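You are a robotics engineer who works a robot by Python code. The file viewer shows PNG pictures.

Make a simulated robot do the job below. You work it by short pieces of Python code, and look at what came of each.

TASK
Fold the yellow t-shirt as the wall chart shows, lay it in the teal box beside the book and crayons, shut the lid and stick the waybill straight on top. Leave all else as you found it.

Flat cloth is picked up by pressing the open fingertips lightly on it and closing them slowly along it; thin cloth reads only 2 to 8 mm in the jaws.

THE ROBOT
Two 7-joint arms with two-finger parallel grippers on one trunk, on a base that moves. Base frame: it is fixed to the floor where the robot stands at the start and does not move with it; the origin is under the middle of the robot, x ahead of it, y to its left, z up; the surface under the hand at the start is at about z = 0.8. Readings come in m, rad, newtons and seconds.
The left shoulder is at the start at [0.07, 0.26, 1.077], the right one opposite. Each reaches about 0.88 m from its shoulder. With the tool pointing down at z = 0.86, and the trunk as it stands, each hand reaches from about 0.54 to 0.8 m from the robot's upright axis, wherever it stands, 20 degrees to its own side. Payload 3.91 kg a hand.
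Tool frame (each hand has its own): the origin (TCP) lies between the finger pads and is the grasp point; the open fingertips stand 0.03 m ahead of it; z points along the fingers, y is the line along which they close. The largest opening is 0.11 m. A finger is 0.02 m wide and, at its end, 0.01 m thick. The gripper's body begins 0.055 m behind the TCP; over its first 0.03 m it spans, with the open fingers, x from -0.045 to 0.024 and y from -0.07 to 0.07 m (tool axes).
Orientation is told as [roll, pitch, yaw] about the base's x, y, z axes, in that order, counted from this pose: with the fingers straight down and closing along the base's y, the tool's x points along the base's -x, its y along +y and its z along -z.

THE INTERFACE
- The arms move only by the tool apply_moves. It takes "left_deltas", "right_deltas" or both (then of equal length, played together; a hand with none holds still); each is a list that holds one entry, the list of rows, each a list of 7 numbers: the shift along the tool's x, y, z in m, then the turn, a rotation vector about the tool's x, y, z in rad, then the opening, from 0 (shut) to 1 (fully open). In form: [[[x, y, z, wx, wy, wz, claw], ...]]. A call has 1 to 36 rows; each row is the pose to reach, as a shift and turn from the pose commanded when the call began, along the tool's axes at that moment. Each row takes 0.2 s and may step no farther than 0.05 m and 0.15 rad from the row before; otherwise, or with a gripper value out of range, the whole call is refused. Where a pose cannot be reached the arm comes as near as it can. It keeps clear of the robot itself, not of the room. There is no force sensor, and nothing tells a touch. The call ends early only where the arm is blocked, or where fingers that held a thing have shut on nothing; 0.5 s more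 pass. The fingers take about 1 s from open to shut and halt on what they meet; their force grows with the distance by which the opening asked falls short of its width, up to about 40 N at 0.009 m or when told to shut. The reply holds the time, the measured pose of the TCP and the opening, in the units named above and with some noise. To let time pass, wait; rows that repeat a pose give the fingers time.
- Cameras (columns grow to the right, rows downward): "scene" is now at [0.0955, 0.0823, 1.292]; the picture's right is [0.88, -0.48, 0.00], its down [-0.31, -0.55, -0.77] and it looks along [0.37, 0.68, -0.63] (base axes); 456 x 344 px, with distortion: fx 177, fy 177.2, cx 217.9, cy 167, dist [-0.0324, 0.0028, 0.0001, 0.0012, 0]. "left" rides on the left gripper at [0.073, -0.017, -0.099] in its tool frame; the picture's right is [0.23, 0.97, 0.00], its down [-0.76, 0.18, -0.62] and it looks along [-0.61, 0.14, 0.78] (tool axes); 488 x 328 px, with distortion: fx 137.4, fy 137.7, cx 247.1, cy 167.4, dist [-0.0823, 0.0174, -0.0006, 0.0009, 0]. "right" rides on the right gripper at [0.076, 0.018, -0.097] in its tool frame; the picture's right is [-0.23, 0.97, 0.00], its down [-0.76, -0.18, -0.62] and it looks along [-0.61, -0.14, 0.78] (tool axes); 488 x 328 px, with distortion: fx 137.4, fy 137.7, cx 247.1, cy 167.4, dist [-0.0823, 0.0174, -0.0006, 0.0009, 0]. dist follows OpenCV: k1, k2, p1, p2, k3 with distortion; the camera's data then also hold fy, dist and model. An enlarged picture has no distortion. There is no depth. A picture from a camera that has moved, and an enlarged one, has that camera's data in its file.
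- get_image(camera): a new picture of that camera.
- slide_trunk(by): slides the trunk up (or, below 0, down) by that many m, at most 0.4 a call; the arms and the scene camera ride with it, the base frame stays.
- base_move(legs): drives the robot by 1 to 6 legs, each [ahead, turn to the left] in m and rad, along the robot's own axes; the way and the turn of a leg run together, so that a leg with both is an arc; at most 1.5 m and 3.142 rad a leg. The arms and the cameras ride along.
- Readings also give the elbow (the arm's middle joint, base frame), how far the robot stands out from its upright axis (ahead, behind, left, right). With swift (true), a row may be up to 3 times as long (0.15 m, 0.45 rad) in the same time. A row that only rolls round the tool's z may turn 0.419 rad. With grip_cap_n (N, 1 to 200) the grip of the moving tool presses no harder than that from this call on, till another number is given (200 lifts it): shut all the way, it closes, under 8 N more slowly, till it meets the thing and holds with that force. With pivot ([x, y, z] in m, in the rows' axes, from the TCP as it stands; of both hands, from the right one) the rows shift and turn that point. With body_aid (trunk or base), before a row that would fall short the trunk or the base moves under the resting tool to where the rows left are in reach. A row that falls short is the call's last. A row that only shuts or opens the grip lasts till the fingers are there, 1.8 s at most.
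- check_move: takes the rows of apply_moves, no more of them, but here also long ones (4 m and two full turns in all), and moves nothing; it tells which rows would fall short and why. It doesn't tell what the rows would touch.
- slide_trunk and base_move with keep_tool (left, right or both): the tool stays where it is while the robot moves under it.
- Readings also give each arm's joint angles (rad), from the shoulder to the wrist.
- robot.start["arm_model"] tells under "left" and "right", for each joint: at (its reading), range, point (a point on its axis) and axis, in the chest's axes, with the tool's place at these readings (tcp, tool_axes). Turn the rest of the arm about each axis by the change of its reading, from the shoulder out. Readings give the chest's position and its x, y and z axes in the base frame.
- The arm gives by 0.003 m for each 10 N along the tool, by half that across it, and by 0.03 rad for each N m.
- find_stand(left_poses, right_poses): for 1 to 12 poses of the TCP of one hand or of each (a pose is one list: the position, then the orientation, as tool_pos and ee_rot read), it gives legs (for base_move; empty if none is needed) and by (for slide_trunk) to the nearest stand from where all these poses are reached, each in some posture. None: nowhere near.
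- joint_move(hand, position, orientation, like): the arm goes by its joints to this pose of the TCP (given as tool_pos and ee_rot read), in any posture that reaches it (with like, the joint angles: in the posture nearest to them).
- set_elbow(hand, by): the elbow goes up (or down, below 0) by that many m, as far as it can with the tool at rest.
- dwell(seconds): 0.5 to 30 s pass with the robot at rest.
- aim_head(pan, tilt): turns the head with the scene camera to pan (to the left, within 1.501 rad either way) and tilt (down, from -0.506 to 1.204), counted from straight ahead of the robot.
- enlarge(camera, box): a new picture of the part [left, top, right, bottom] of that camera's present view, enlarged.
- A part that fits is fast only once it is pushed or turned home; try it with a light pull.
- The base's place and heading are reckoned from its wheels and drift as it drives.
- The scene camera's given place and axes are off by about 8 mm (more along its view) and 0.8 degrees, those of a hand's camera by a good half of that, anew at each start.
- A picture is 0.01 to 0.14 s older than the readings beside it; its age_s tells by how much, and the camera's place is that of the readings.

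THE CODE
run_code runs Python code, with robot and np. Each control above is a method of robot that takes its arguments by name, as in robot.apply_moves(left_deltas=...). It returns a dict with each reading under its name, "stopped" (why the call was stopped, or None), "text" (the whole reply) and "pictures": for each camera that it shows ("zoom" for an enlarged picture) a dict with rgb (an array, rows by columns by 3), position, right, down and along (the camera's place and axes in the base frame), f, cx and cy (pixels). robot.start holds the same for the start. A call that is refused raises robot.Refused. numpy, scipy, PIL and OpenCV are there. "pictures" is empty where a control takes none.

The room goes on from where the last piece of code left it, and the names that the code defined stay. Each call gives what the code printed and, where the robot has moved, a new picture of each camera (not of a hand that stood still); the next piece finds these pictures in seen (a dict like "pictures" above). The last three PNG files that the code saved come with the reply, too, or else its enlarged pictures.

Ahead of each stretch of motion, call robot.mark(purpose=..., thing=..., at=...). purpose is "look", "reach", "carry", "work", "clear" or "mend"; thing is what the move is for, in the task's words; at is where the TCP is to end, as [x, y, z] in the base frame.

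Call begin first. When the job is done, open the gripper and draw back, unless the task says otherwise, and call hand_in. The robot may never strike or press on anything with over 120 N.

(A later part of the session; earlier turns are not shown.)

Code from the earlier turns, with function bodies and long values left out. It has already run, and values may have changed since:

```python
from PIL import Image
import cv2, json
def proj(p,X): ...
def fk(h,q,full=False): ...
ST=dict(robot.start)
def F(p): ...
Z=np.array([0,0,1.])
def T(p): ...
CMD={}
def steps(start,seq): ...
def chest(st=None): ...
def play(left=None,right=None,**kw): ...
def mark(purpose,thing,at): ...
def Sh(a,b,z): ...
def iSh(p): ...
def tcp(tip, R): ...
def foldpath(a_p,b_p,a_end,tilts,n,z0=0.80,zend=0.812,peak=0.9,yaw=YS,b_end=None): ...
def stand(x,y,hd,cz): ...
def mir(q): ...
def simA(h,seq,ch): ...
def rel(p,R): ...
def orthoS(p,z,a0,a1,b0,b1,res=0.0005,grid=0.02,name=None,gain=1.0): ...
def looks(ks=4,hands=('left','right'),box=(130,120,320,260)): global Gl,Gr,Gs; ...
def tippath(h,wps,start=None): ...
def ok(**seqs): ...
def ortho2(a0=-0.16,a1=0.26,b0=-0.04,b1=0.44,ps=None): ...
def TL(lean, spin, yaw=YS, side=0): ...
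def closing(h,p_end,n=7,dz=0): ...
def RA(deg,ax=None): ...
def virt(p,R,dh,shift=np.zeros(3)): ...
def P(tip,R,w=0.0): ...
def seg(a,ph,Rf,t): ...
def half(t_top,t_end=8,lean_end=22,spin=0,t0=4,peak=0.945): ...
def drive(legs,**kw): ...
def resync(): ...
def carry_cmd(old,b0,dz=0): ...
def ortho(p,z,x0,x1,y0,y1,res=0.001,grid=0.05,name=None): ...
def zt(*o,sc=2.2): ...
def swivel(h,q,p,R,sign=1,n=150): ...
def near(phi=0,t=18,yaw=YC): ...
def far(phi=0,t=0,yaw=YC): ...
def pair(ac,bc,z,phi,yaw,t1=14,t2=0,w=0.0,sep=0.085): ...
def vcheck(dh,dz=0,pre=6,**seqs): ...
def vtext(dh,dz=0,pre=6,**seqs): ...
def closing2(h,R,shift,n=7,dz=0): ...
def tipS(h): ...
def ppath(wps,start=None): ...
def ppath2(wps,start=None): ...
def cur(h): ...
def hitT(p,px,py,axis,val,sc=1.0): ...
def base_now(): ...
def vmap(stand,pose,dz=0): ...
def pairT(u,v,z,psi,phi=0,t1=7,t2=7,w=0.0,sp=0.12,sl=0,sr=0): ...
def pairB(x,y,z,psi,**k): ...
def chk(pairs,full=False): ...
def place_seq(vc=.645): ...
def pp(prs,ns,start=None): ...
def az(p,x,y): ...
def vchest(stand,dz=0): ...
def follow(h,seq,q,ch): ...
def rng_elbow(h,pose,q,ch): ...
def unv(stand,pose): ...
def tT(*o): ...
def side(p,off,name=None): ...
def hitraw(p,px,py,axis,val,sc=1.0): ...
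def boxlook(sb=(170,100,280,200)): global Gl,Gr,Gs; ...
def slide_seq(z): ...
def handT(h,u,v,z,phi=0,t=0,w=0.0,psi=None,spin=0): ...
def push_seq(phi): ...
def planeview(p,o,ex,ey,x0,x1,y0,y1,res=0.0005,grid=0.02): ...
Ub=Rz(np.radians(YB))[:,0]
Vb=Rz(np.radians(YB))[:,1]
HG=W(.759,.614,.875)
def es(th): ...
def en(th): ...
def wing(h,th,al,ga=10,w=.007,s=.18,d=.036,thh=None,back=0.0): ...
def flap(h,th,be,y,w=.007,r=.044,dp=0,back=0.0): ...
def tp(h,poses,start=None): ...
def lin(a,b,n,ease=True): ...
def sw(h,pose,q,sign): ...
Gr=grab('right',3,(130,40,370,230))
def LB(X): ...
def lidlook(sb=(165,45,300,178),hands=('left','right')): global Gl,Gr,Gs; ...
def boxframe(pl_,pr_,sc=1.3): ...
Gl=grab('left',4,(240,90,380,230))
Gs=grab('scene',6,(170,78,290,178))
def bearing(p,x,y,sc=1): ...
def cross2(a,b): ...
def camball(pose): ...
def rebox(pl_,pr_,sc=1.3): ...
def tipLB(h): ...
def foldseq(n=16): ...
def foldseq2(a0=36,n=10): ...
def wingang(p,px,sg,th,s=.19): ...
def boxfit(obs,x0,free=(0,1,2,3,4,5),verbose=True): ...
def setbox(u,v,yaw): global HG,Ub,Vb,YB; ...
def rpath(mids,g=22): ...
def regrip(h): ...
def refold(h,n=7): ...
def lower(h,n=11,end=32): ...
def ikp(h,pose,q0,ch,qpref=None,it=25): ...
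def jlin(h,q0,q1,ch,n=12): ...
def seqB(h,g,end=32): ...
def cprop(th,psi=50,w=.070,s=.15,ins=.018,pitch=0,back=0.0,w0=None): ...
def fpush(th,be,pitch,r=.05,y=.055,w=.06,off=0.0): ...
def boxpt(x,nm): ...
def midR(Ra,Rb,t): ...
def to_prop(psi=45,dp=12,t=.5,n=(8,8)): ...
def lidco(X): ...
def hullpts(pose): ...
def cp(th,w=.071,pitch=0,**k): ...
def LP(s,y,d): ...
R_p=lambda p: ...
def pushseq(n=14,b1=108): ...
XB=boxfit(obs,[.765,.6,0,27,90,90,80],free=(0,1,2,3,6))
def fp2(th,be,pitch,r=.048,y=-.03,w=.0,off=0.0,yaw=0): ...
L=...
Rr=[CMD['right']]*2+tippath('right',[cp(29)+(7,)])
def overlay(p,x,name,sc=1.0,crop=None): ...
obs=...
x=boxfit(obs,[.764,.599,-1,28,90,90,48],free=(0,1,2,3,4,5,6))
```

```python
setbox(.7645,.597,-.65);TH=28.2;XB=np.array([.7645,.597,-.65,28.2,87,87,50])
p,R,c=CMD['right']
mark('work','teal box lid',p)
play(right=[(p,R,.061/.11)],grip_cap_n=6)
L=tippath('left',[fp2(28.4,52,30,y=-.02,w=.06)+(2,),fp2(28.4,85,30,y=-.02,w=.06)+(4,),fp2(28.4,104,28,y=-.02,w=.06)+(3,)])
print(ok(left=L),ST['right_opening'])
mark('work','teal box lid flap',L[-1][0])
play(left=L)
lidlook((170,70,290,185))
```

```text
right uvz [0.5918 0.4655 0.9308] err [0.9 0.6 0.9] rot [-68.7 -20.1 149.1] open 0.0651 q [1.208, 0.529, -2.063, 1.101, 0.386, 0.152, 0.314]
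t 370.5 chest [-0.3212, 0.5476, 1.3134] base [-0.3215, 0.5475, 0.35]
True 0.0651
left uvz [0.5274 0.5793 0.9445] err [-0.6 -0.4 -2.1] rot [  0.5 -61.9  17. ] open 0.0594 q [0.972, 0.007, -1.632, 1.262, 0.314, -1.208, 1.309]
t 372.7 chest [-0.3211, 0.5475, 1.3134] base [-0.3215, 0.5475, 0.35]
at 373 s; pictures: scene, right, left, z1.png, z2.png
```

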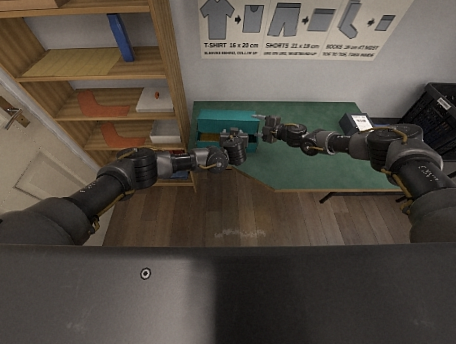

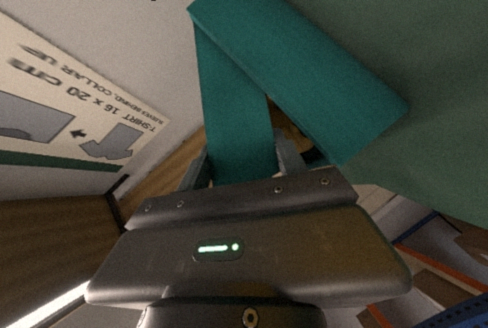

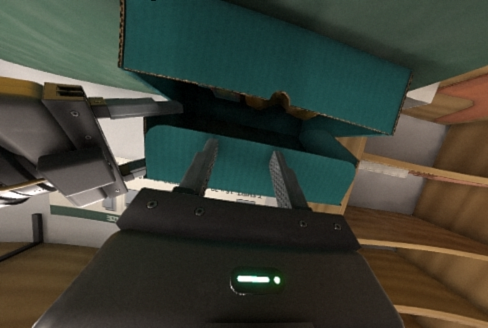

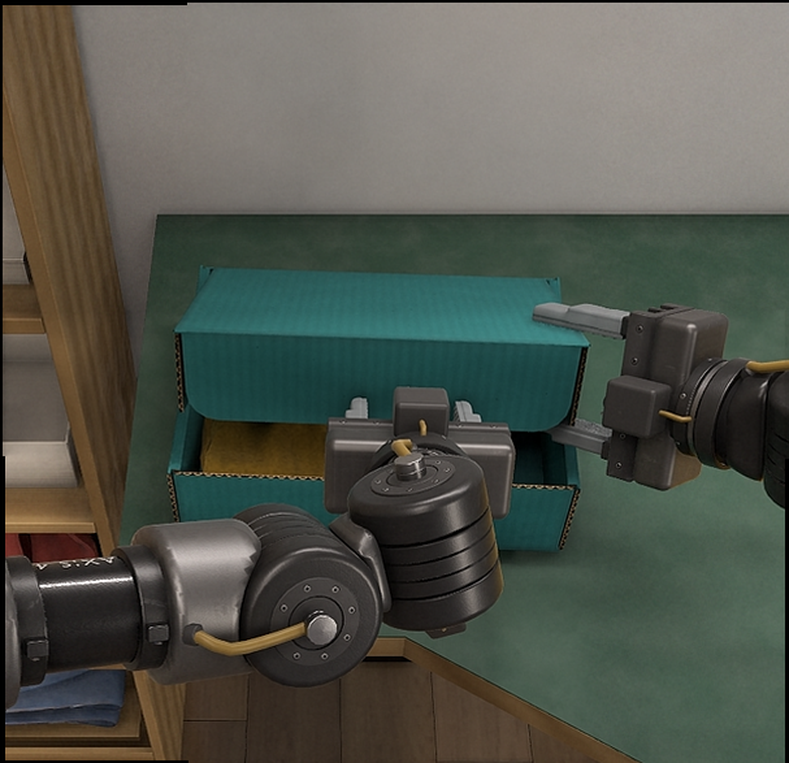

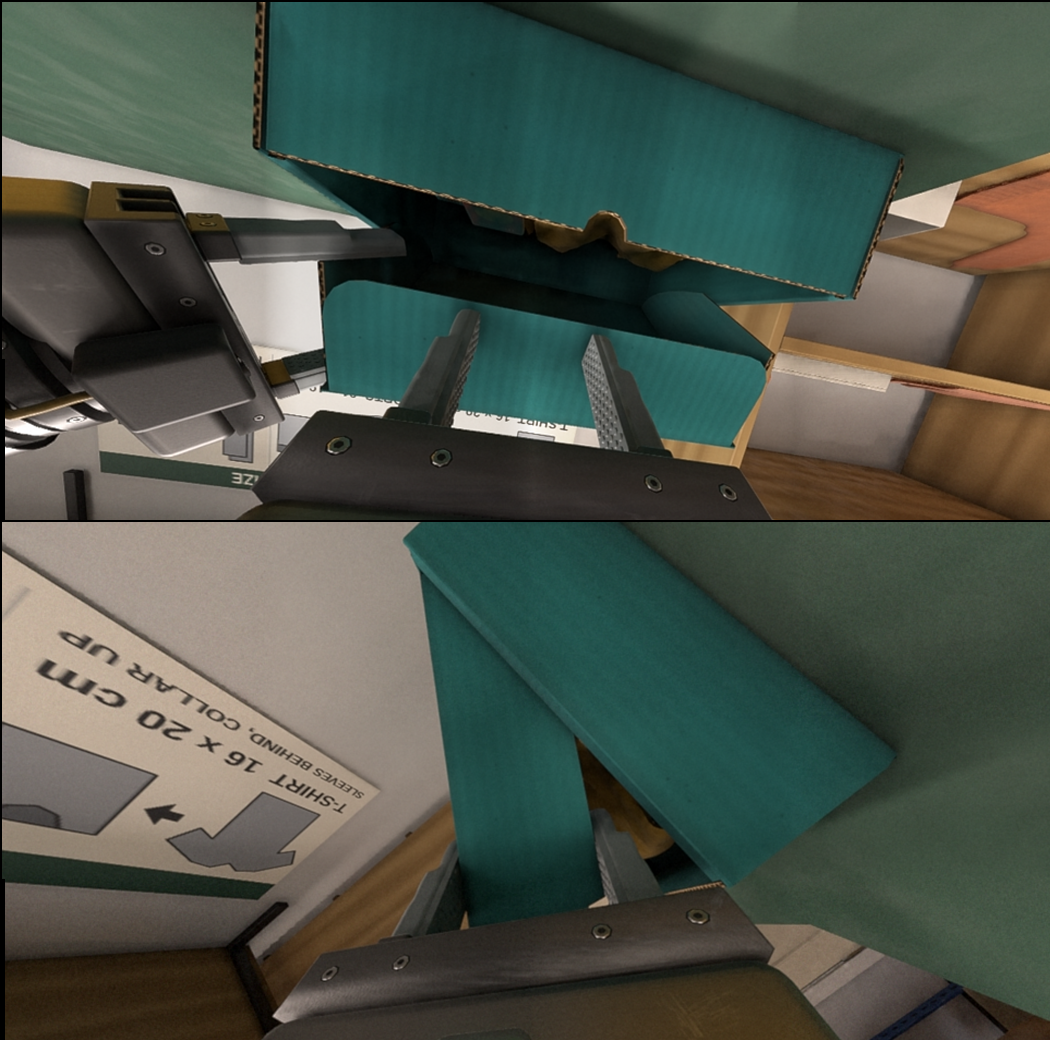

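```python
obs=[(Gs,'lidL',175,330,1.3),(Gs,'lidR',589,347,1.3),(Gs,'frontL',167,470,1.3),(Gs,'frontR',580,486,1.3),(Gs,'hingeL',210,268,1.3),(Gs,'hingeR',548,279,1.3),
(Gs,'flapL',212,419,1.3),(Gs,'flapR',545,432,1.3),
(Gl,'frontR',255,149,1),(Gl,'frontL',855,298,1),(Gl,'notchL',607,211,1),(Gl,'cornL',773,355,1),(Gl,'cornR',321,262,1),(Gl,'lidR',320,391,1),(Gl,'lidL',735,447,1),(Gl,'flapR',360,280,1),(Gl,'flapL',745,355,1),(Gr,'frontR',733,365,1),(Gr,'hingeR',420,48,1)]
x=boxfit(obs,[.766,.597,-1.5,29,88,88,100],free=(0,1,2,3,4,5,6))
x2=boxfit(obs[8:],x,free=(0,1,2,3,6))
x3=boxfit(obs[:8],x,free=(0,1,2,3,6))
XB=x2.copy();setbox(*XB[:3]);TH=XB[3]
for h in('left','right'):
    p,R,c=CMD[h];o=ST[h+'_opening']
    for s in(1,-1): print(h,lidco(p+.03*R[:,2]+s*R[:,1]*(o/2+(.0045 if h=='left' else 0))).round(4))
```

```text
fit [  0.7667   0.5935  -1.3855  29.0866  86.845   88.5334 103.9627] res mm [-0.8 -1.9  0.7 -4.2  2.   0.9 -0.8 -0.7  1.3 -1.2 -1.5 -2.4  2.1 -2.3
 -3.2 -3.9 -0.2 -2.5  1.2 -1.9  1.  -1.2  0.7 -2.5  0.3 -1.8 -0.  -3.1
 -1.2 -1.1  0.8 -0.   3.1  1.3  2.6  1.6  0.  -1.3]
fit [  0.7672   0.5946  -0.837   29.417   86.845   88.5334 105.9131] res mm [ 0.3 -1.6  1.5 -2.2 -0.2 -1.3  0.2 -1.4  0.7 -0.4  0.7 -2.8 -2.  -0.1
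  1.9  1.   0.5  1.5  1.8  0.1 -0.3 -0.9]
fit [ 0.7642  0.5923 -1.8229 28.5111 86.845  88.5334 99.6157] res mm [-1.   0.   0.6 -1.4  1.6  1.5 -0.9  0.9  2.  -0.6 -0.6 -1.   1.5  0.9
 -3.2  0.2]
left [0.2143 0.0159 0.0526]
left [ 0.2141 -0.0525  0.0524]
right [ 0.1584 -0.111   0.0685]
right [ 0.1588 -0.1111  0.0034]
at 373 s; pictures: none, as the robot has not moved
```

```python
setbox(.767,.5945,-1.0);TH=28.0
p,R,c=CMD['right'];print(lidco(p+.03*R[:,2]+R[:,1]*.0325),lidco(p+.03*R[:,2]-R[:,1]*.0325))
def rp(th,pitch,w,ins=.019,s=.158,dd=0.0):
    tip,R,w=cprop(th,45,w,s=s,ins=ins,pitch=pitch,w0=w)
    return (tip+dd*en(th),R,w)
def fingerpts(tip,R,w,sg):
    out=[]
    for l in np.linspace(0,.07,15):
        t=.009 if l<.03 else .015
        for a in np.linspace(-.01,.01,5):
            for b in(0,t): out.append(tip-l*R[:,2]+a*R[:,0]+sg*(w/2+b)*R[:,1])
    return np.array(out)
def clear(seq,ths):
    for (p,R,c),th in zip(seq,ths):
        tip=p+.03*R[:,2];sg=np.sign(R[:,1]@en(th));P=fingerpts(tip,R,c*.11,sg)-HG
        s,y,d=P@es(th),P@Vb,P@en(th);hx=-P@Ub;hz=P[:,2]
        dw=np.sqrt(np.maximum(0,np.maximum(-.1385-y,y+.135))**2+np.maximum(0,d-.0645)**2+np.maximum(0,s-(.2135-d*.35))**2).min()
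        dr=np.sqrt(np.maximum(0,np.maximum(-.147-y,y+.139))**2+np.maximum(0,hz-.002)**2+np.maximum(0,hx-.2275)**2).min()
        print(round(th,1),'wing',round(dw,4),'wall',round(dr,4),'table',round(hz.min()+.073,3))
wp=[rp(28,5,.074,ins=.024)+(3,),rp(28,16,.077,ins=.019)+(2,),rp(28,32,.077)+(3,),rp(26.5,48,.077)+(3,),rp(20.5,54,.077)+(4,)]
Rr=tippath('right',wp);clear(Rr,[28]*8+[27.7,27.2,26.5,25,23,21.5,20.5])
R2=tippath('right',[rp(12,54,.077)+(4,),rp(0,54,.077)+(5,)],start=Rr[-1]);clear(R2[-1:],[0])
print(ok(right=Rr+R2),steps(CMD['right'],Rr+R2))
fo=follow('right',Rr+R2,np.array(ST['right_joint angles']),chest())
for f in fo[::3]+fo[-1:]: print(f[0],f[1].round(2),f[2].round(2),f[3].round(2))
```

```text
[ 0.1596 -0.1114  0.0643] [ 0.1584 -0.1114 -0.0007]
28 wing 0.0 wall 0.0093 table 0.079
28 wing 0.0019 wall 0.0082 table 0.077
28 wing 0.0035 wall 0.0074 table 0.076
28 wing 0.0029 wall 0.0054 table 0.078
28 wing 0.0024 wall 0.0064 table 0.081
28 wing 0.001 wall 0.0113 table 0.086
28 wing 0.001 wall 0.0181 table 0.092
28 wing 0.0032 wall 0.0249 table 0.097
27.7 wing 0.0087 wall 0.0324 table 0.103
27.2 wing 0.0136 wall 0.0396 table 0.109
26.5 wing 0.0166 wall 0.0434 table 0.112
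25 wing 0.0178 wall 0.0433 table 0.111
23 wing 0.0187 wall 0.0412 table 0.109
21.5 wing 0.0195 wall 0.0373 table 0.104
20.5 wing 0.0203 wall 0.0318 table 0.099
0 wing 0.0203 wall 0.009 table 0.025
True (np.float64(0.008584088540129986), 0.10936217682911462)
True [ 1.21  0.53 -2.07  1.11  0.38  0.15  0.31] [0.26 0.2  1.18] [0.42 0.29 1.02]
True [ 1.31  0.54 -2.13  1.14  0.22  0.19  0.35] [0.27 0.2  1.21] [0.43 0.28 1.06]
True [ 1.48  0.47 -2.23  1.08 -0.07  0.38  0.44] [0.29 0.22 1.26] [0.47 0.3  1.13]
True [ 1.56  0.3  -2.36  0.86 -0.29  0.68  0.47] [0.32 0.28 1.29] [0.51 0.34 1.18]
True [ 1.58  0.24 -2.42  0.82 -0.34  0.73  0.46] [0.32 0.3  1.29] [0.52 0.35 1.18]
True [ 1.58  0.26 -2.43  0.91 -0.32  0.59  0.43] [0.32 0.29 1.29] [0.51 0.36 1.17]
True [ 1.56  0.31 -2.41  1.04 -0.25  0.39  0.4 ] [0.31 0.27 1.29] [0.49 0.35 1.15]
True [ 1.52  0.34 -2.41  1.11 -0.17  0.21  0.34] [0.31 0.26 1.27] [0.47 0.34 1.12]
True [ 1.48  0.36 -2.42  1.14 -0.09  0.09  0.29] [0.31 0.26 1.26] [0.45 0.34 1.09]
at 373 s; pictures: scene
```

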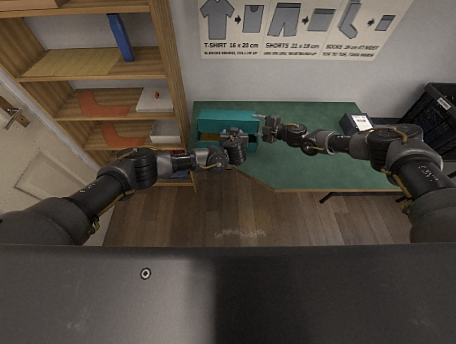

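```python
L=tippath('left',[fp2(28.2,116,27,y=-.02,w=.06)+(3,),fp2(28.2,109,27,y=-.02,w=.06)+(3,),fp2(28,109,27,y=-.02,w=.06)+(5,),fp2(26.5,109,27,r=.047,y=-.02,w=.06)+(3,),fp2(20.5,109,27,r=.046,y=-.02,w=.06)+(4,)])
R1=[CMD['right']]*3+Rr
print(len(L),len(R1),ok(left=L,right=R1))
mark('work','teal box lid',R1[-1][0])
play(left=L,right=R1)
lidlook((170,70,290,185))
```

```text
18 18 True
left uvz [0.5271 0.5801 0.9168] err [ 0.6  1.4 -1.4] rot [  0.4 -62.9  17.1] open 0.0594 q [0.948, -0.016, -1.693, 1.175, 0.372, -1.147, 1.326]
right uvz [0.586  0.4447 0.9459] err [0.3 0.6 1.1] rot [-21.1 -14.3 150.9] open 0.0777 q [1.536, 0.255, -2.26, 0.801, -0.55, 0.642, 0.257]
t 376.7 chest [-0.3215, 0.5475, 1.3132] base [-0.3215, 0.5475, 0.35]
at 377 s; pictures: scene, right, left, z1.png, z2.png
```

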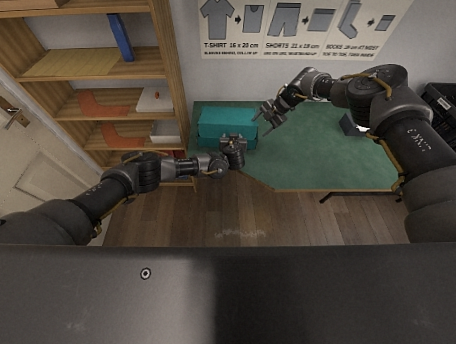

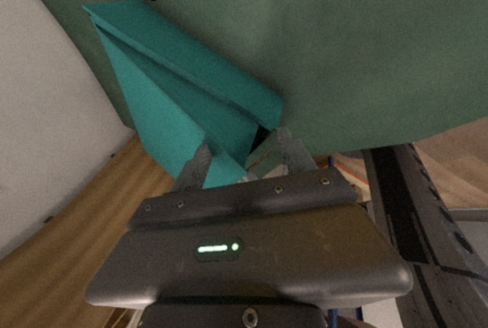

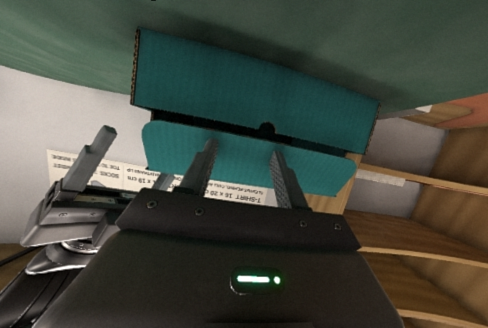

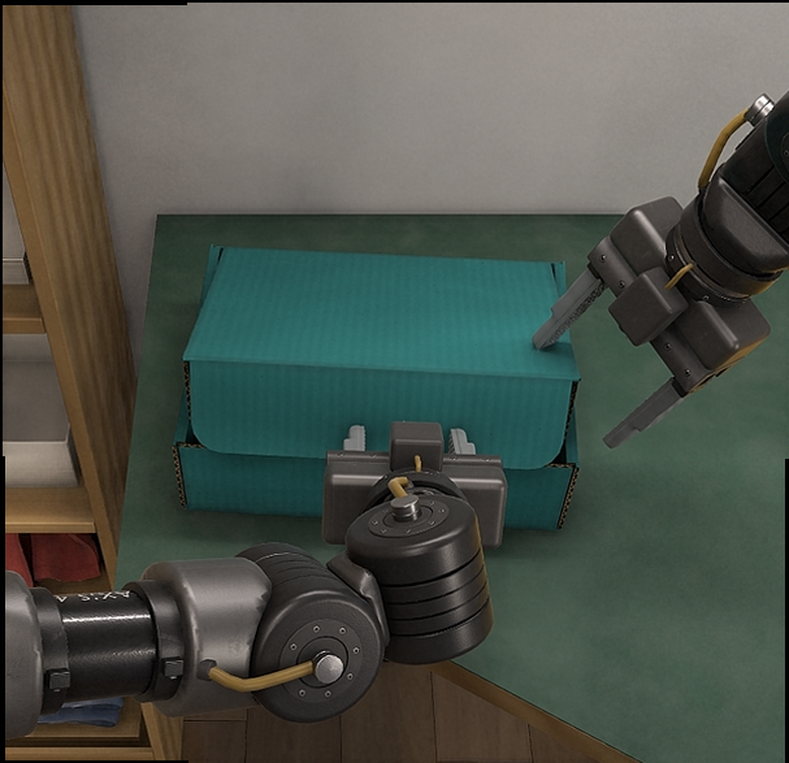

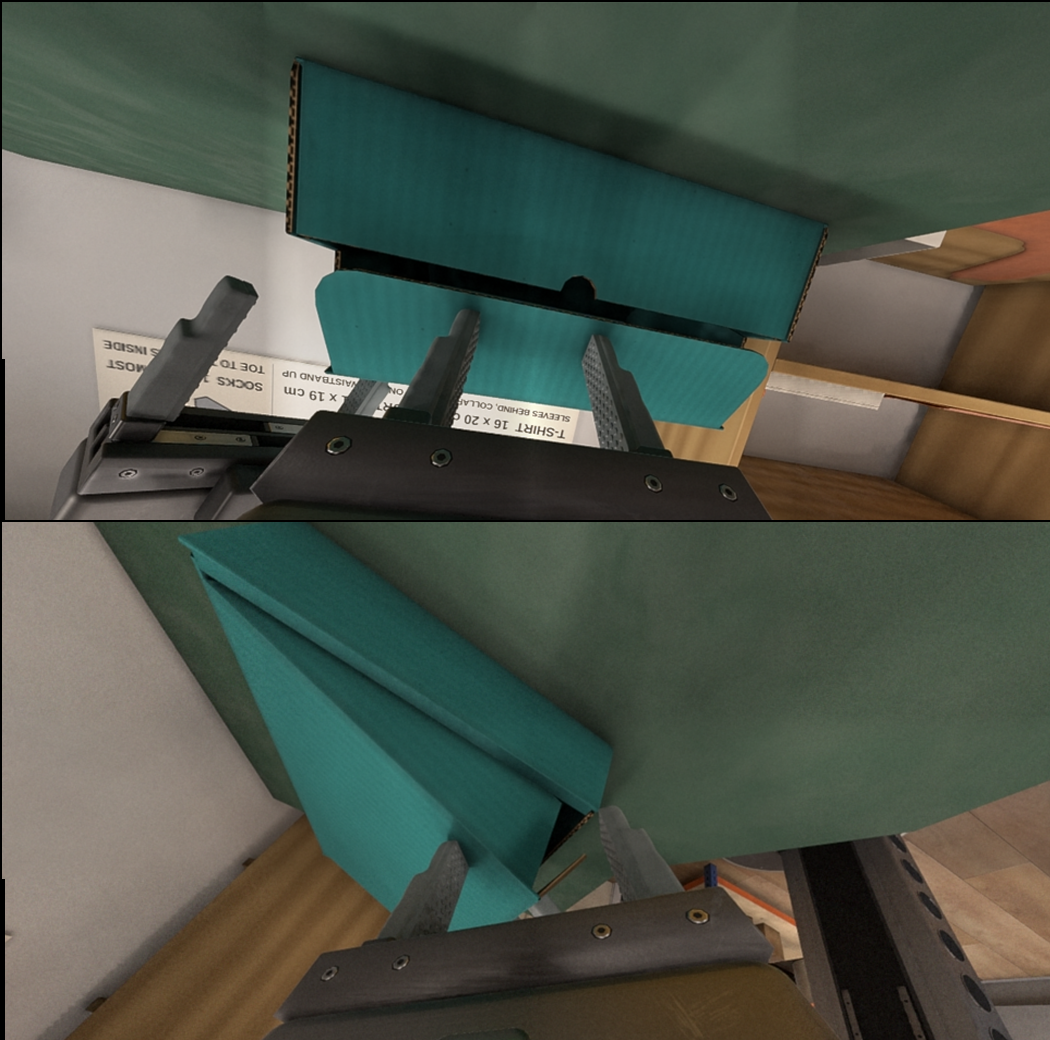

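```python
obs=[(Gs,'lidL',184,359,1.3),(Gs,'lidR',580,379,1.3),(Gs,'frontL',174,443,1.3),(Gs,'frontR',578,465,1.3),(Gs,'hingeL',221,248,1.3),(Gs,'hingeR',553,263,1.3),
(Gs,'flapL',220,451,1.3),(Gs,'flapR',535,469,1.3),
(Gl,'frontR',287,233,1),(Gl,'frontL',793,340,1),(Gl,'notchL',580,277,1),(Gl,'lidR',325,371,1),(Gl,'lidL',722,429,1),(Gl,'flapR',345,270,1),(Gl,'flapL',752,350,1),(Gr,'frontR',598,288,1),(Gr,'hingeR',203,53,1),(Gr,'lidR',537,383,1)]
x=boxfit(obs,[.79,.597,-2.5,20,88,88,80],free=(0,1,2,3,6))
x2=boxfit(obs[8:],x,free=(0,1,2,3,6))
x3=boxfit(obs[:8],x,free=(0,1,2,3,6))
XB=x2.copy();setbox(*XB[:3]);TH=XB[3]
for h in('left','right'):
    p,R,c=CMD[h];o=ST[h+'_opening']
    for s in(1,-1): print(h,lidco(p+.03*R[:,2]+s*R[:,1]*(o/2+(.0045 if h=='left' else 0))).round(4))
c,Rc=chest();print(T(c))
for h in('left','right'):
    P_=fk(h,np.array(ST[h+'_joint angles']),True)[2];print(h,[T(c+Rc@q).round(3) for q in P_])
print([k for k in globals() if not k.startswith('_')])
```

```text
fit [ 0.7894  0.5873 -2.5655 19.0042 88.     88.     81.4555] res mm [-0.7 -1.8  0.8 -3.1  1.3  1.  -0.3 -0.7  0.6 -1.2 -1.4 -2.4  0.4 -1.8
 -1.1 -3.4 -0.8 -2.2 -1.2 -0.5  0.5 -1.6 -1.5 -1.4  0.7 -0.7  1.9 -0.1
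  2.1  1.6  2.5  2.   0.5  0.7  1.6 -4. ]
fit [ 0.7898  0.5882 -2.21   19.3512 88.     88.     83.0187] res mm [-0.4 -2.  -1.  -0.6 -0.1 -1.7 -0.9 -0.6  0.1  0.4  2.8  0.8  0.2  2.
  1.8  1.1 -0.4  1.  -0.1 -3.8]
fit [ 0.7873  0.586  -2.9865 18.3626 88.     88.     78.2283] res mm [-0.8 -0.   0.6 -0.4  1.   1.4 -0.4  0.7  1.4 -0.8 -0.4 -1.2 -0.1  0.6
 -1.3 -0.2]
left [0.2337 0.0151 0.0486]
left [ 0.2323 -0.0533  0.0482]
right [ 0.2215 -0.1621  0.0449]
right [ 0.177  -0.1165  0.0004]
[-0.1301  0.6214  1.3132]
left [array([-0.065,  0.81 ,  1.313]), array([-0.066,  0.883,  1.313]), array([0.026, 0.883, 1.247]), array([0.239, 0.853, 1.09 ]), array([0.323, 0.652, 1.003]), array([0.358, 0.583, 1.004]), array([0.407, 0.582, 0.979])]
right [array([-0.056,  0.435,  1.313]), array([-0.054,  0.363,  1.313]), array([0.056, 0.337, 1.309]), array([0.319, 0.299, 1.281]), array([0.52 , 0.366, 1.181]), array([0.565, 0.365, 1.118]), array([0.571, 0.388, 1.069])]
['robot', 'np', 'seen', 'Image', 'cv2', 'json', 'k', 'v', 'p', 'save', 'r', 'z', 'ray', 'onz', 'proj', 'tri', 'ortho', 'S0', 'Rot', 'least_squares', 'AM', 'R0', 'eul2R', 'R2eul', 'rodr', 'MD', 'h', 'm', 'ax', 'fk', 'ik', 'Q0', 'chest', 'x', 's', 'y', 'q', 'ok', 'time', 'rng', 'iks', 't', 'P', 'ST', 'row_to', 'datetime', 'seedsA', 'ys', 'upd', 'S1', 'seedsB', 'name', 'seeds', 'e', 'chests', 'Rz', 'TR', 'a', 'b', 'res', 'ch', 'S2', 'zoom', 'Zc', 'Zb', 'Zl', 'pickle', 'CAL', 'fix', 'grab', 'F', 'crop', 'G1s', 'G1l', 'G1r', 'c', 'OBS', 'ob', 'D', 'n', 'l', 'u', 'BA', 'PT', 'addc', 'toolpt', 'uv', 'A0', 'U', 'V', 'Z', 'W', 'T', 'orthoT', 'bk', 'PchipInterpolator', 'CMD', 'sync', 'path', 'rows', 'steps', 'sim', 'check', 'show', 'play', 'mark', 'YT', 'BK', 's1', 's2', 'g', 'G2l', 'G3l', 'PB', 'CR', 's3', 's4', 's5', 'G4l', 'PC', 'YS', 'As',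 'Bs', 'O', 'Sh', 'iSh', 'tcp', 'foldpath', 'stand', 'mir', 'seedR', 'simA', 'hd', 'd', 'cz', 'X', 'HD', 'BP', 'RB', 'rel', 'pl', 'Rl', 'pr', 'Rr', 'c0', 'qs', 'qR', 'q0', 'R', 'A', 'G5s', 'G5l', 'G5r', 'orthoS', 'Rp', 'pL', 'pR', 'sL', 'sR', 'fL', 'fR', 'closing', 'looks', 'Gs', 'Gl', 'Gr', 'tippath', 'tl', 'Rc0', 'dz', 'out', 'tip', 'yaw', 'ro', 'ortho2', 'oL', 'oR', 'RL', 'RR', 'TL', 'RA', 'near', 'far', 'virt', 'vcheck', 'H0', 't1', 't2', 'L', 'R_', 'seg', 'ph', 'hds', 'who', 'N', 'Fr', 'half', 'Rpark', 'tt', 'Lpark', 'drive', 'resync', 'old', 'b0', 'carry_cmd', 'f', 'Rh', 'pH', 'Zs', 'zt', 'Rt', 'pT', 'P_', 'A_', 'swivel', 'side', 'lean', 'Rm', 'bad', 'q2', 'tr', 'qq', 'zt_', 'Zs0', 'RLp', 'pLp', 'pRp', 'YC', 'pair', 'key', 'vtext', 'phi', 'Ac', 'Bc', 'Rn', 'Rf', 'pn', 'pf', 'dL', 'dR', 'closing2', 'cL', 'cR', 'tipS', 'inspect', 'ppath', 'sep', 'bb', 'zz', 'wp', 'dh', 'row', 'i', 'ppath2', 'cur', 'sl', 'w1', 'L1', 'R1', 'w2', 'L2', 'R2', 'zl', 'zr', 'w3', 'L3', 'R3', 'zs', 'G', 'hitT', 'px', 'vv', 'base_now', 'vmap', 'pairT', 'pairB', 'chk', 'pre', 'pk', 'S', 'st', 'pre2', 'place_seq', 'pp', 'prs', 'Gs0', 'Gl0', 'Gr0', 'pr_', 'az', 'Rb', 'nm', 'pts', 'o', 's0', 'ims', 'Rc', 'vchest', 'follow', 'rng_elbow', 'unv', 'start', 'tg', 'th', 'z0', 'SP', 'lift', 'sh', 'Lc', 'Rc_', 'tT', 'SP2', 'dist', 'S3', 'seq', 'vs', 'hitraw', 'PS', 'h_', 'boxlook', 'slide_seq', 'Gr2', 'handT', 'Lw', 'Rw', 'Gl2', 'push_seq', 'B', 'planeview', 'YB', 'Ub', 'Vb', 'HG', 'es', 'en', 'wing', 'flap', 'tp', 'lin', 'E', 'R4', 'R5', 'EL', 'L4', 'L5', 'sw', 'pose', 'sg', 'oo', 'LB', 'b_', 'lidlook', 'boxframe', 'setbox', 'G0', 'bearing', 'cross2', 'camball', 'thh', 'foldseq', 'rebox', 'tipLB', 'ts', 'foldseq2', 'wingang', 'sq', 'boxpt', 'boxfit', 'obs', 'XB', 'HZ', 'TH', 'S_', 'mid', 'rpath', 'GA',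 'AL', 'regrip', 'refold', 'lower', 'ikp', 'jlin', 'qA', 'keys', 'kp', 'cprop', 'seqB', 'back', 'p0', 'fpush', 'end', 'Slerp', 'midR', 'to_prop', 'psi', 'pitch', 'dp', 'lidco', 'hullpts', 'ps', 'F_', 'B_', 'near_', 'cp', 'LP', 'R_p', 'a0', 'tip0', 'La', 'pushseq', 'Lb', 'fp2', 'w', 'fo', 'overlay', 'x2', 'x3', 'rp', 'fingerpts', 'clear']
at 377 s; pictures: none, as the robot has not moved
```

```python
setbox(.7897,.5878,-2.3);TH=19.2
def rpin(p,w,hx=.220,y=-.1435,hz=0.0,psi=50):
    zin=np.sin(np.radians(psi))*Vb+np.cos(np.radians(psi))*Ub;a=np.radians(p)
    z=np.cos(a)*zin-np.sin(a)*Z;dn=-np.cos(a)*Z-np.sin(a)*zin;x=np.cross(dn,z);x=x*np.sign(-x@Vb)
    P=HG-hx*Ub+y*Vb+hz*Z
    return (P-(w/2+.0095)*dn,np.c_[x,np.cross(z,x),z],w)
def lidth(tip,R,w):
    "lid angle at which it meets the upper finger's tip edge"
    dn=R[:,1]*np.sign(-R[2,1]);out=[]
    for a in(-.01,.01):
        q=tip-w/2*dn+a*R[:,0]-HG;out.append((np.degrees(np.arctan2(q[2],-q@Ub)),np.hypot(q[2],q@Ub),q@Vb))
    return np.round(min(out),4)
for p in(25,28,31,35,40,45,50,55): print(p,lidth(*rpin(p,.0777)),lidth(*rpin(p,.074)))
p,R,c=CMD['right'];print('now',lidth(p+.03*R[:,2],R,.0777))
print(tT((Gl,287,233,1),(Gr,598,288,1)),T(HG-.2275*Ub-.147*Vb))
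```

```text
25 [21.1791  0.2187 -0.1088] [20.2639  0.2185 -0.11  ]
28 [20.9264  0.2156 -0.1057] [20.0089  0.2155 -0.107 ]
31 [20.6061  0.2124 -0.1027] [19.6891  0.2124 -0.1041]
35 [20.0698  0.2082 -0.0988] [19.1585  0.2084 -0.1004]
40 [19.2176  0.2029 -0.0941] [18.3222  0.2035 -0.096 ]
45 [18.1559  0.1979 -0.0898] [17.2879  0.1987 -0.0918]
50 [16.8796  0.193  -0.0859] [16.0516  0.1941 -0.0881]
55 [15.3867  0.1885 -0.0824] [14.6131  0.1898 -0.0847]
now [19.2094  0.1696 -0.1232]
(array([0.5594, 0.4487, 0.8746]), array([0.0001, 0.0001])) [0.5565 0.45   0.873 ]
at 377 s; pictures: none, as the robot has not moved
```

```python
PIN=dict(hx=.218,y=-.1438)
R1=tippath('right',[rpin(42,.077,hx=.219,y=-.147,hz=.011)+(3,),rpin(35,.077,hz=.004,**PIN)+(3,),rpin(34,.077,hz=0.0,**PIN)+(2,)])
for p,R,c in R1: print(lidth(p+.03*R[:,2],R,.0777))
R2=tp('right',[rpin(a,.077,hz=0,**PIN) for a in lin(34,60,8)])
print(ok(right=R1+R2),steps(CMD['right'],R1+R2))
mark('work','teal box',R1[-1][0])
play(right=R1)
lidlook((170,70,290,185))
```

```text
[20.7768  0.1923 -0.1022]
[21.4661  0.1995 -0.0972]
[21.7544  0.2038 -0.0961]
[21.7867  0.2059 -0.0974]
[21.5493  0.2072 -0.0985]
[21.2091  0.2077 -0.0992]
[20.8117  0.2077 -0.0997]
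[20.3195  0.2073 -0.1002]
True (np.float64(0.009240535040271823), 0.2339926768728795)
Traceback (most recent call last):
  File "code188", line 7, in <module>
    play(right=R1)
    ~~~~^^^^^^^^^^
  File "code16", line 51, in play
    assert kw.get('swift') or (a<=0.0499 and b<=0.1499),(h,a,b)
           ^^^^^^^^^^^^^^^^^^^^^^^^^^^^^^^^^^^^^^^^^^^^
AssertionError: ('right', np.float64(0.009240535040271823), 0.2339926768728795)
at 377 s; pictures: scene
```

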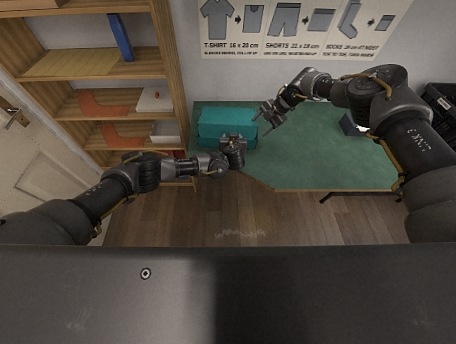

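```python
R1=tippath('right',[rpin(42,.077,hx=.219,y=-.147,hz=.009)+(6,),rpin(35,.077,hz=.003,**PIN)+(3,),rpin(34,.077,hz=0.0,**PIN)+(2,)])
print([lidth(p+.03*R[:,2],R,.0777)[0] for p,R,c in R1])
print(ok(right=R1),steps(CMD['right'],R1))
mark('work','teal box',R1[-1][0])
play(right=R1)
lidlook((170,70,290,185))
```

```text
[np.float64(19.8979), np.float64(20.3397), np.float64(20.6476), np.float64(20.8694), np.float64(21.0504), np.float64(21.2303), np.float64(21.2965), np.float64(21.1715), np.float64(20.9515), np.float64(20.6723), np.float64(20.3195)]
True (np.float64(0.005101217593841821), 0.11911645337220046)
right uvz [0.5686 0.455  0.9325] err [1.2 0.7 2.9] rot [-55.7  -0.1 156.6] open 0.0772 q [1.349, 0.586, -2.082, 1.302, 0.058, 0.037, -0.049]
t 379.0 chest [-0.3214, 0.5473, 1.3132] base [-0.3215, 0.5475, 0.35]
at 379 s; pictures: scene, right, z1.png, z2.png
```

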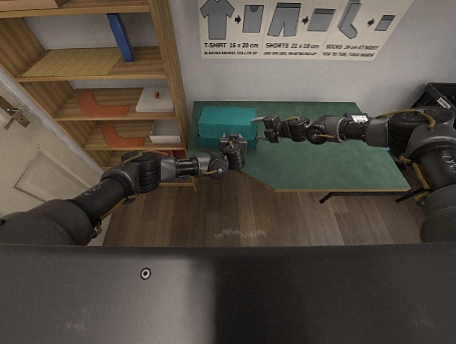

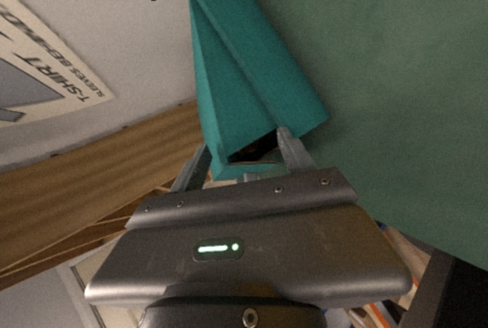

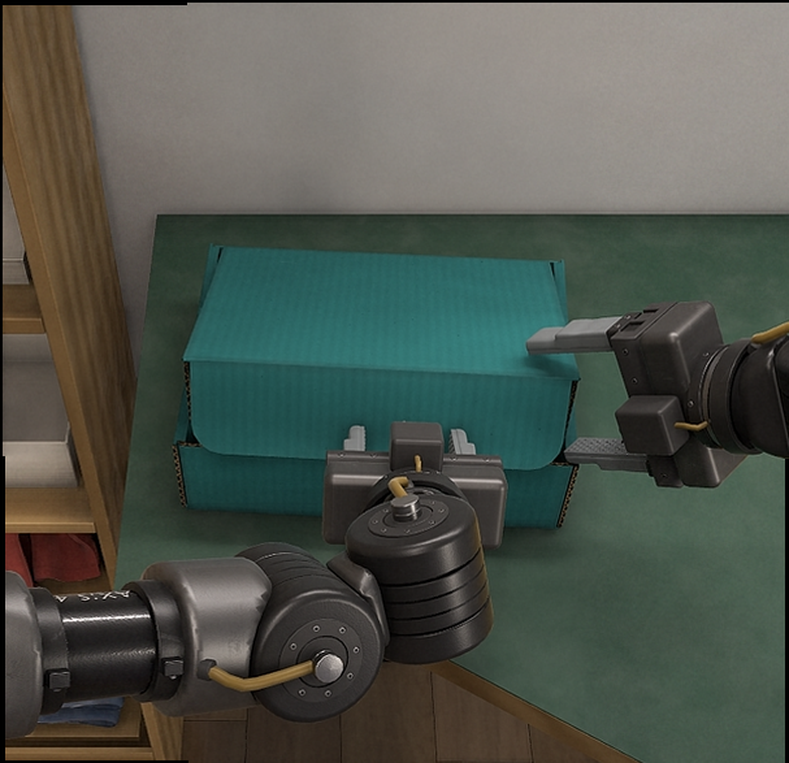

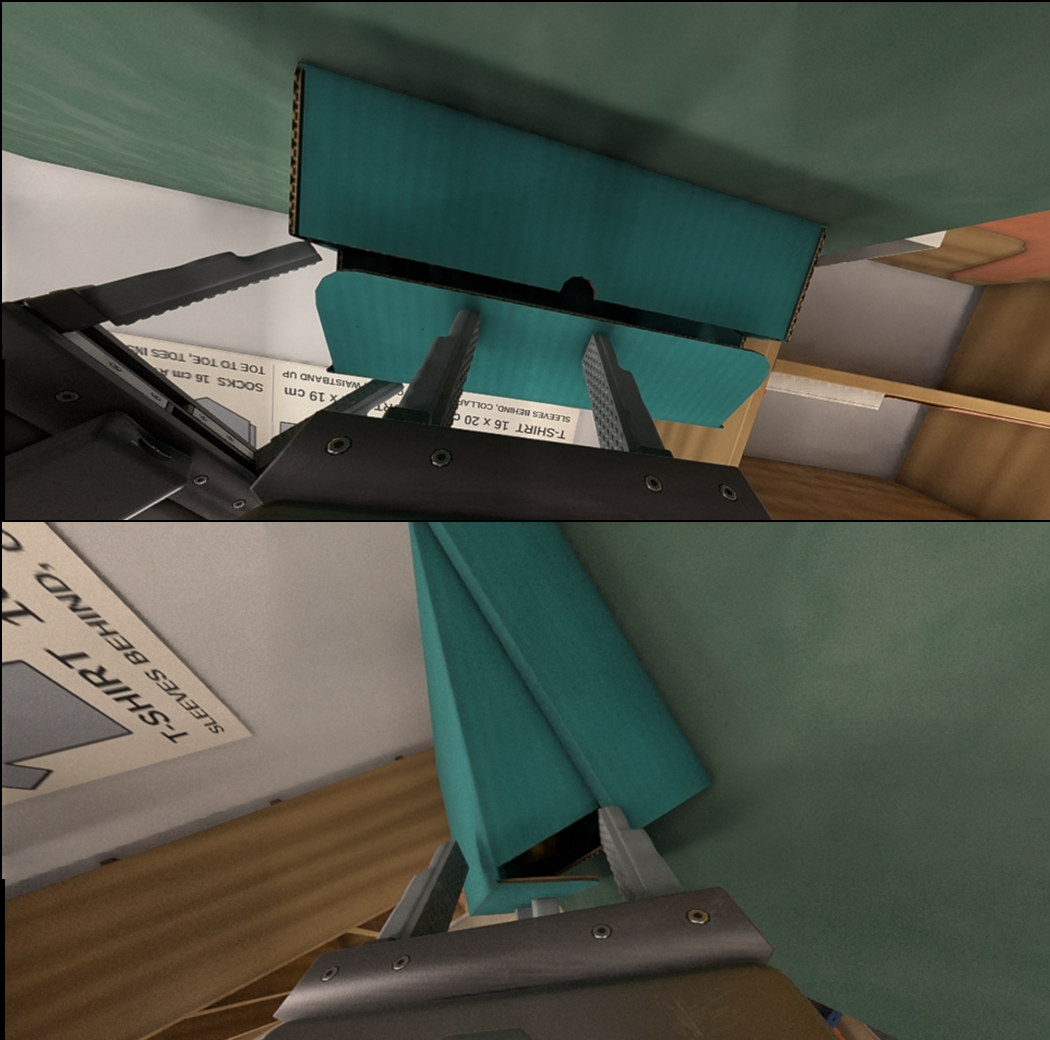

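```python
R1=tp('right',[rpin(34.5,.077,hz=-.0012,**PIN)])
L=[CMD['left']]+tippath('left',[fp2(19.6,95,27,r=.047,y=-.028,w=.06)+(3,),fp2(19.8,110,27,r=.045,y=-.033,w=.06)+(4,)])
print(ok(left=L,right=R1*len(L)))
mark('work','teal box lid flap',L[-1][0])
play(left=L,right=R1,grip_cap_n=200)
lidlook((170,70,290,185))
```

```text
True
left uvz [0.5473 0.5651 0.9144] err [-1.3  0.7 -2.1] rot [  1.6 -62.8  14.6] open 0.0594 q [0.942, -0.077, -1.637, 1.038, 0.304, -1.049, 1.321]
right uvz [0.5697 0.4554 0.9323] err [1.9 0.7 3.9] rot [-55.9   0.1 156.4] open 0.0772 q [1.346, 0.585, -2.08, 1.297, 0.059, 0.033, -0.052]
t 381.0 chest [-0.322, 0.5473, 1.3132] base [-0.3215, 0.5475, 0.35]
at 381 s; pictures: scene, left, z1.png, z2.png
```

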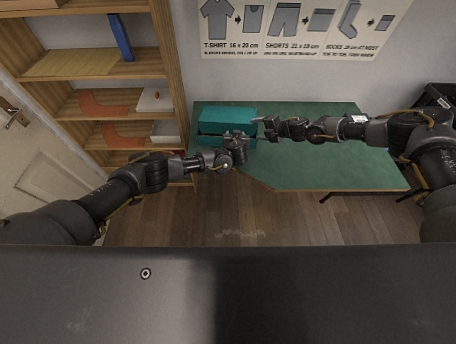

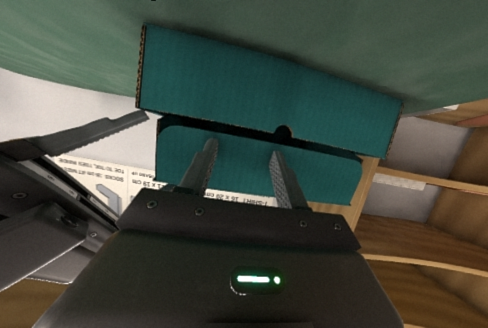

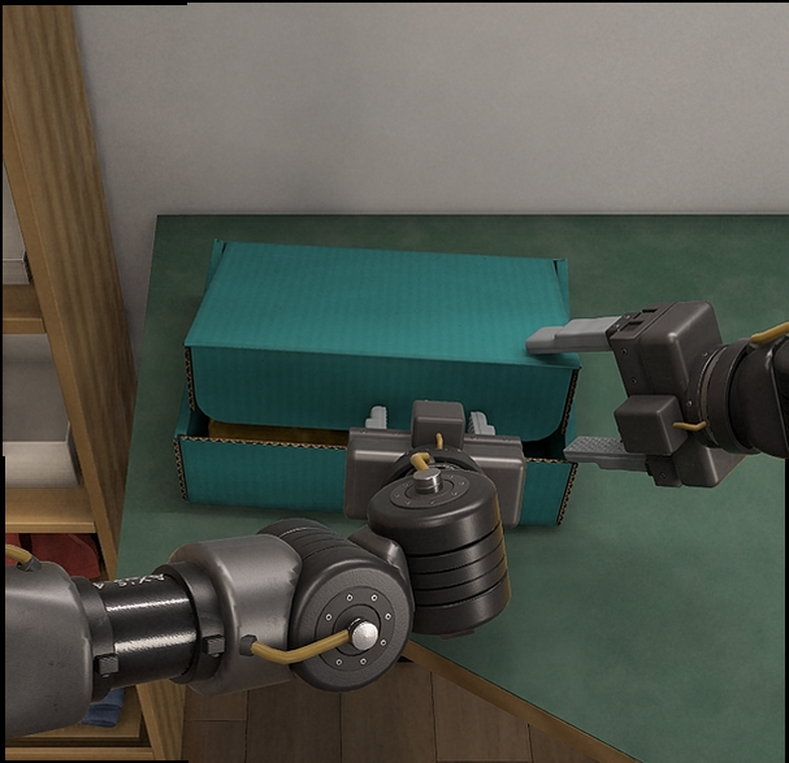

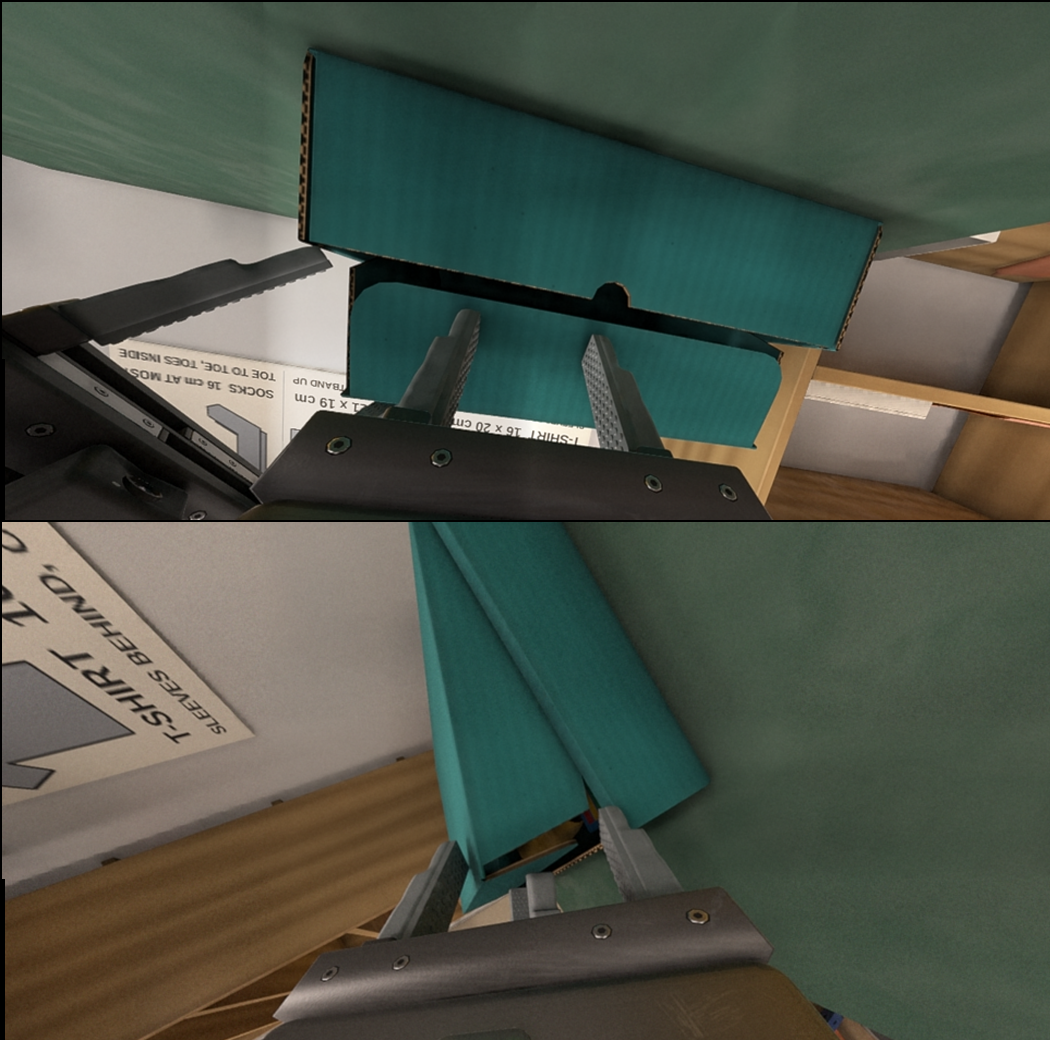

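```python
obs=[(Gs,'lidL',184,344,1.3),(Gs,'lidR',581,367,1.3),(Gs,'frontL',175,435,1.3),(Gs,'hingeL',224,243,1.3),(Gs,'hingeR',555,260,1.3),
(Gs,'flapL',225,423,1.3),(Gs,'flapR',535,441,1.3),
(Gl,'frontR',300,240,1),(Gl,'frontL',840,350,1),(Gl,'notchL',613,283,1),(Gl,'lidR',341,395,1),(Gl,'lidL',756,448,1),(Gl,'flapR',383,282,1),(Gl,'flapL',752,352,1),(Gl,'cornR',351,267,1),(Gl,'cornL',782,355,1),(Gr,'cornR',590,291,1)]
x=boxfit(obs,[.79,.587,-3,20,88,88,104],free=(0,1,2,3,6))
x2=boxfit(obs[7:],x,free=(0,1,2,3,6))
x3=boxfit(obs[:7],x,free=(0,1,2,3,6))
for k in(x,x2,x3): print('tip hx at 17.3 deg',.221*np.cos(np.radians(17.3))+.066*np.cos(np.radians(17.3-k[6])))
# the flap's lower edge seen from two cameras
print(tT((Gs,225,423,1.3),(Gl,752,352,1)),tT((Gs,535,441,1.3),(Gl,383,282,1)),T(boxpt(x2,'flapL')),T(boxpt(x2,'frontL')))
```

```text
fit [  0.7944   0.5833  -3.6324  20.6256  88.      88.     105.6217] res mm [-0.3 -2.4  0.9 -2.8  1.3  1.   1.9 -1.6 -0.2 -1.8  0.4 -4.1 -2.  -4.3
 -2.1 -2.4  0.1 -1.5  1.4 -1.4 -2.6 -0.5 -0.5  0.2  4.4  0.5  6.   1.3
 -1.7 -1.  -0.  -3.   1.8 -1.9]
fit [  0.795    0.5837  -3.4543  20.8889  88.      88.     108.2414] res mm [-1.6 -2.1 -0.2 -1.6  0.9 -1.4 -2.1 -0.  -1.4  0.8  5.8  1.7  2.7  1.5
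 -1.4  0.1 -0.6 -2.1  0.7 -2.4]
fit [  0.7922   0.5836  -3.611   19.939   88.      88.     100.8322] res mm [-0.5  0.1  0.6 -0.4  1.   2.   1.6 -0.7 -0.3 -0.9 -0.2  0.1 -2.2 -0. ]
tip hx at 17.3 deg 0.21293517537786752
tip hx at 17.3 deg 0.2099177489268966
tip hx at 17.3 deg 0.21843672516847223
(array([0.5876, 0.7061, 0.8826]), array([0.0049, 0.0049])) (array([0.5662, 0.4836, 0.8854]), array([0.0013, 0.0013])) [0.5926 0.7081 0.8859] [0.5768 0.7441 0.873 ]
at 381 s; pictures: none, as the robot has not moved
```

```python
print(robot.get_image(camera='scene')['text'][:200])
setbox(.7897,.5878,-2.3)
pa=[37,40.5,44,47.5,51,54.5,57.5,60]
R1=tp('right',[rpin(a,.077,hz=-.0012,**PIN) for a in pa])
setbox(.7945,.5835,-3.5);TH=20.5
print([lidth(p+.03*R[:,2]+.004*Z,R,.0772)[0].round(1) for p,R,c in R1])
p,R,c=CMD['left'];t0=p+.03*R[:,2];q=t0-HG;print('left tip hx,y,hz',-q@Ub,q@Vb,q[2])
a=fp2(17.3,110,27,r=.045,y=q@Vb,w=.06);q2=a[0]-HG;print(-q2@Ub,q2[2])
L=tippath('left',[(a[0],a[1],.06,5),(a[0]-.002*Ub-.002*Z,a[1],.06,3)])
print(ok(left=L,right=R1),steps(CMD['right'],R1))
mark('work','teal box lid',R1[-1][0])
play(left=L,right=R1)
lidlook((170,70,290,185))
```

```text
taken
[np.float64(20.2), np.float64(19.6), np.float64(18.9), np.float64(18.1), np.float64(17.2), np.float64(16.1), np.float64(15.2), np.float64(14.3)]
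left tip hx,y,hz 0.21747857595220085 -0.033457962242407505 0.029842556211515103
0.21458740472318102 0.02050075907742066
True (np.float64(0.0034571970890704034), 0.06108652381980159)
left uvz [0.5504 0.5661 0.9026] err [ 0.8  1.2 -2.5] rot [  1.2 -62.7  14. ] open 0.0594 q [0.93, -0.08, -1.641, 1.0, 0.302, -1.0, 1.326]
right uvz [0.5843 0.4719 0.9238] err [ 0.3 -0.6  2. ] rot [-30.3  -0.2 156.5] open 0.0777 q [1.513, 0.326, -2.194, 1.08, -0.428, 0.19, 0.15]
t 382.9 chest [-0.3213, 0.5475, 1.3126] base [-0.3215, 0.5475, 0.35]
at 383 s; pictures: scene, right, left, z1.png, z2.png
```

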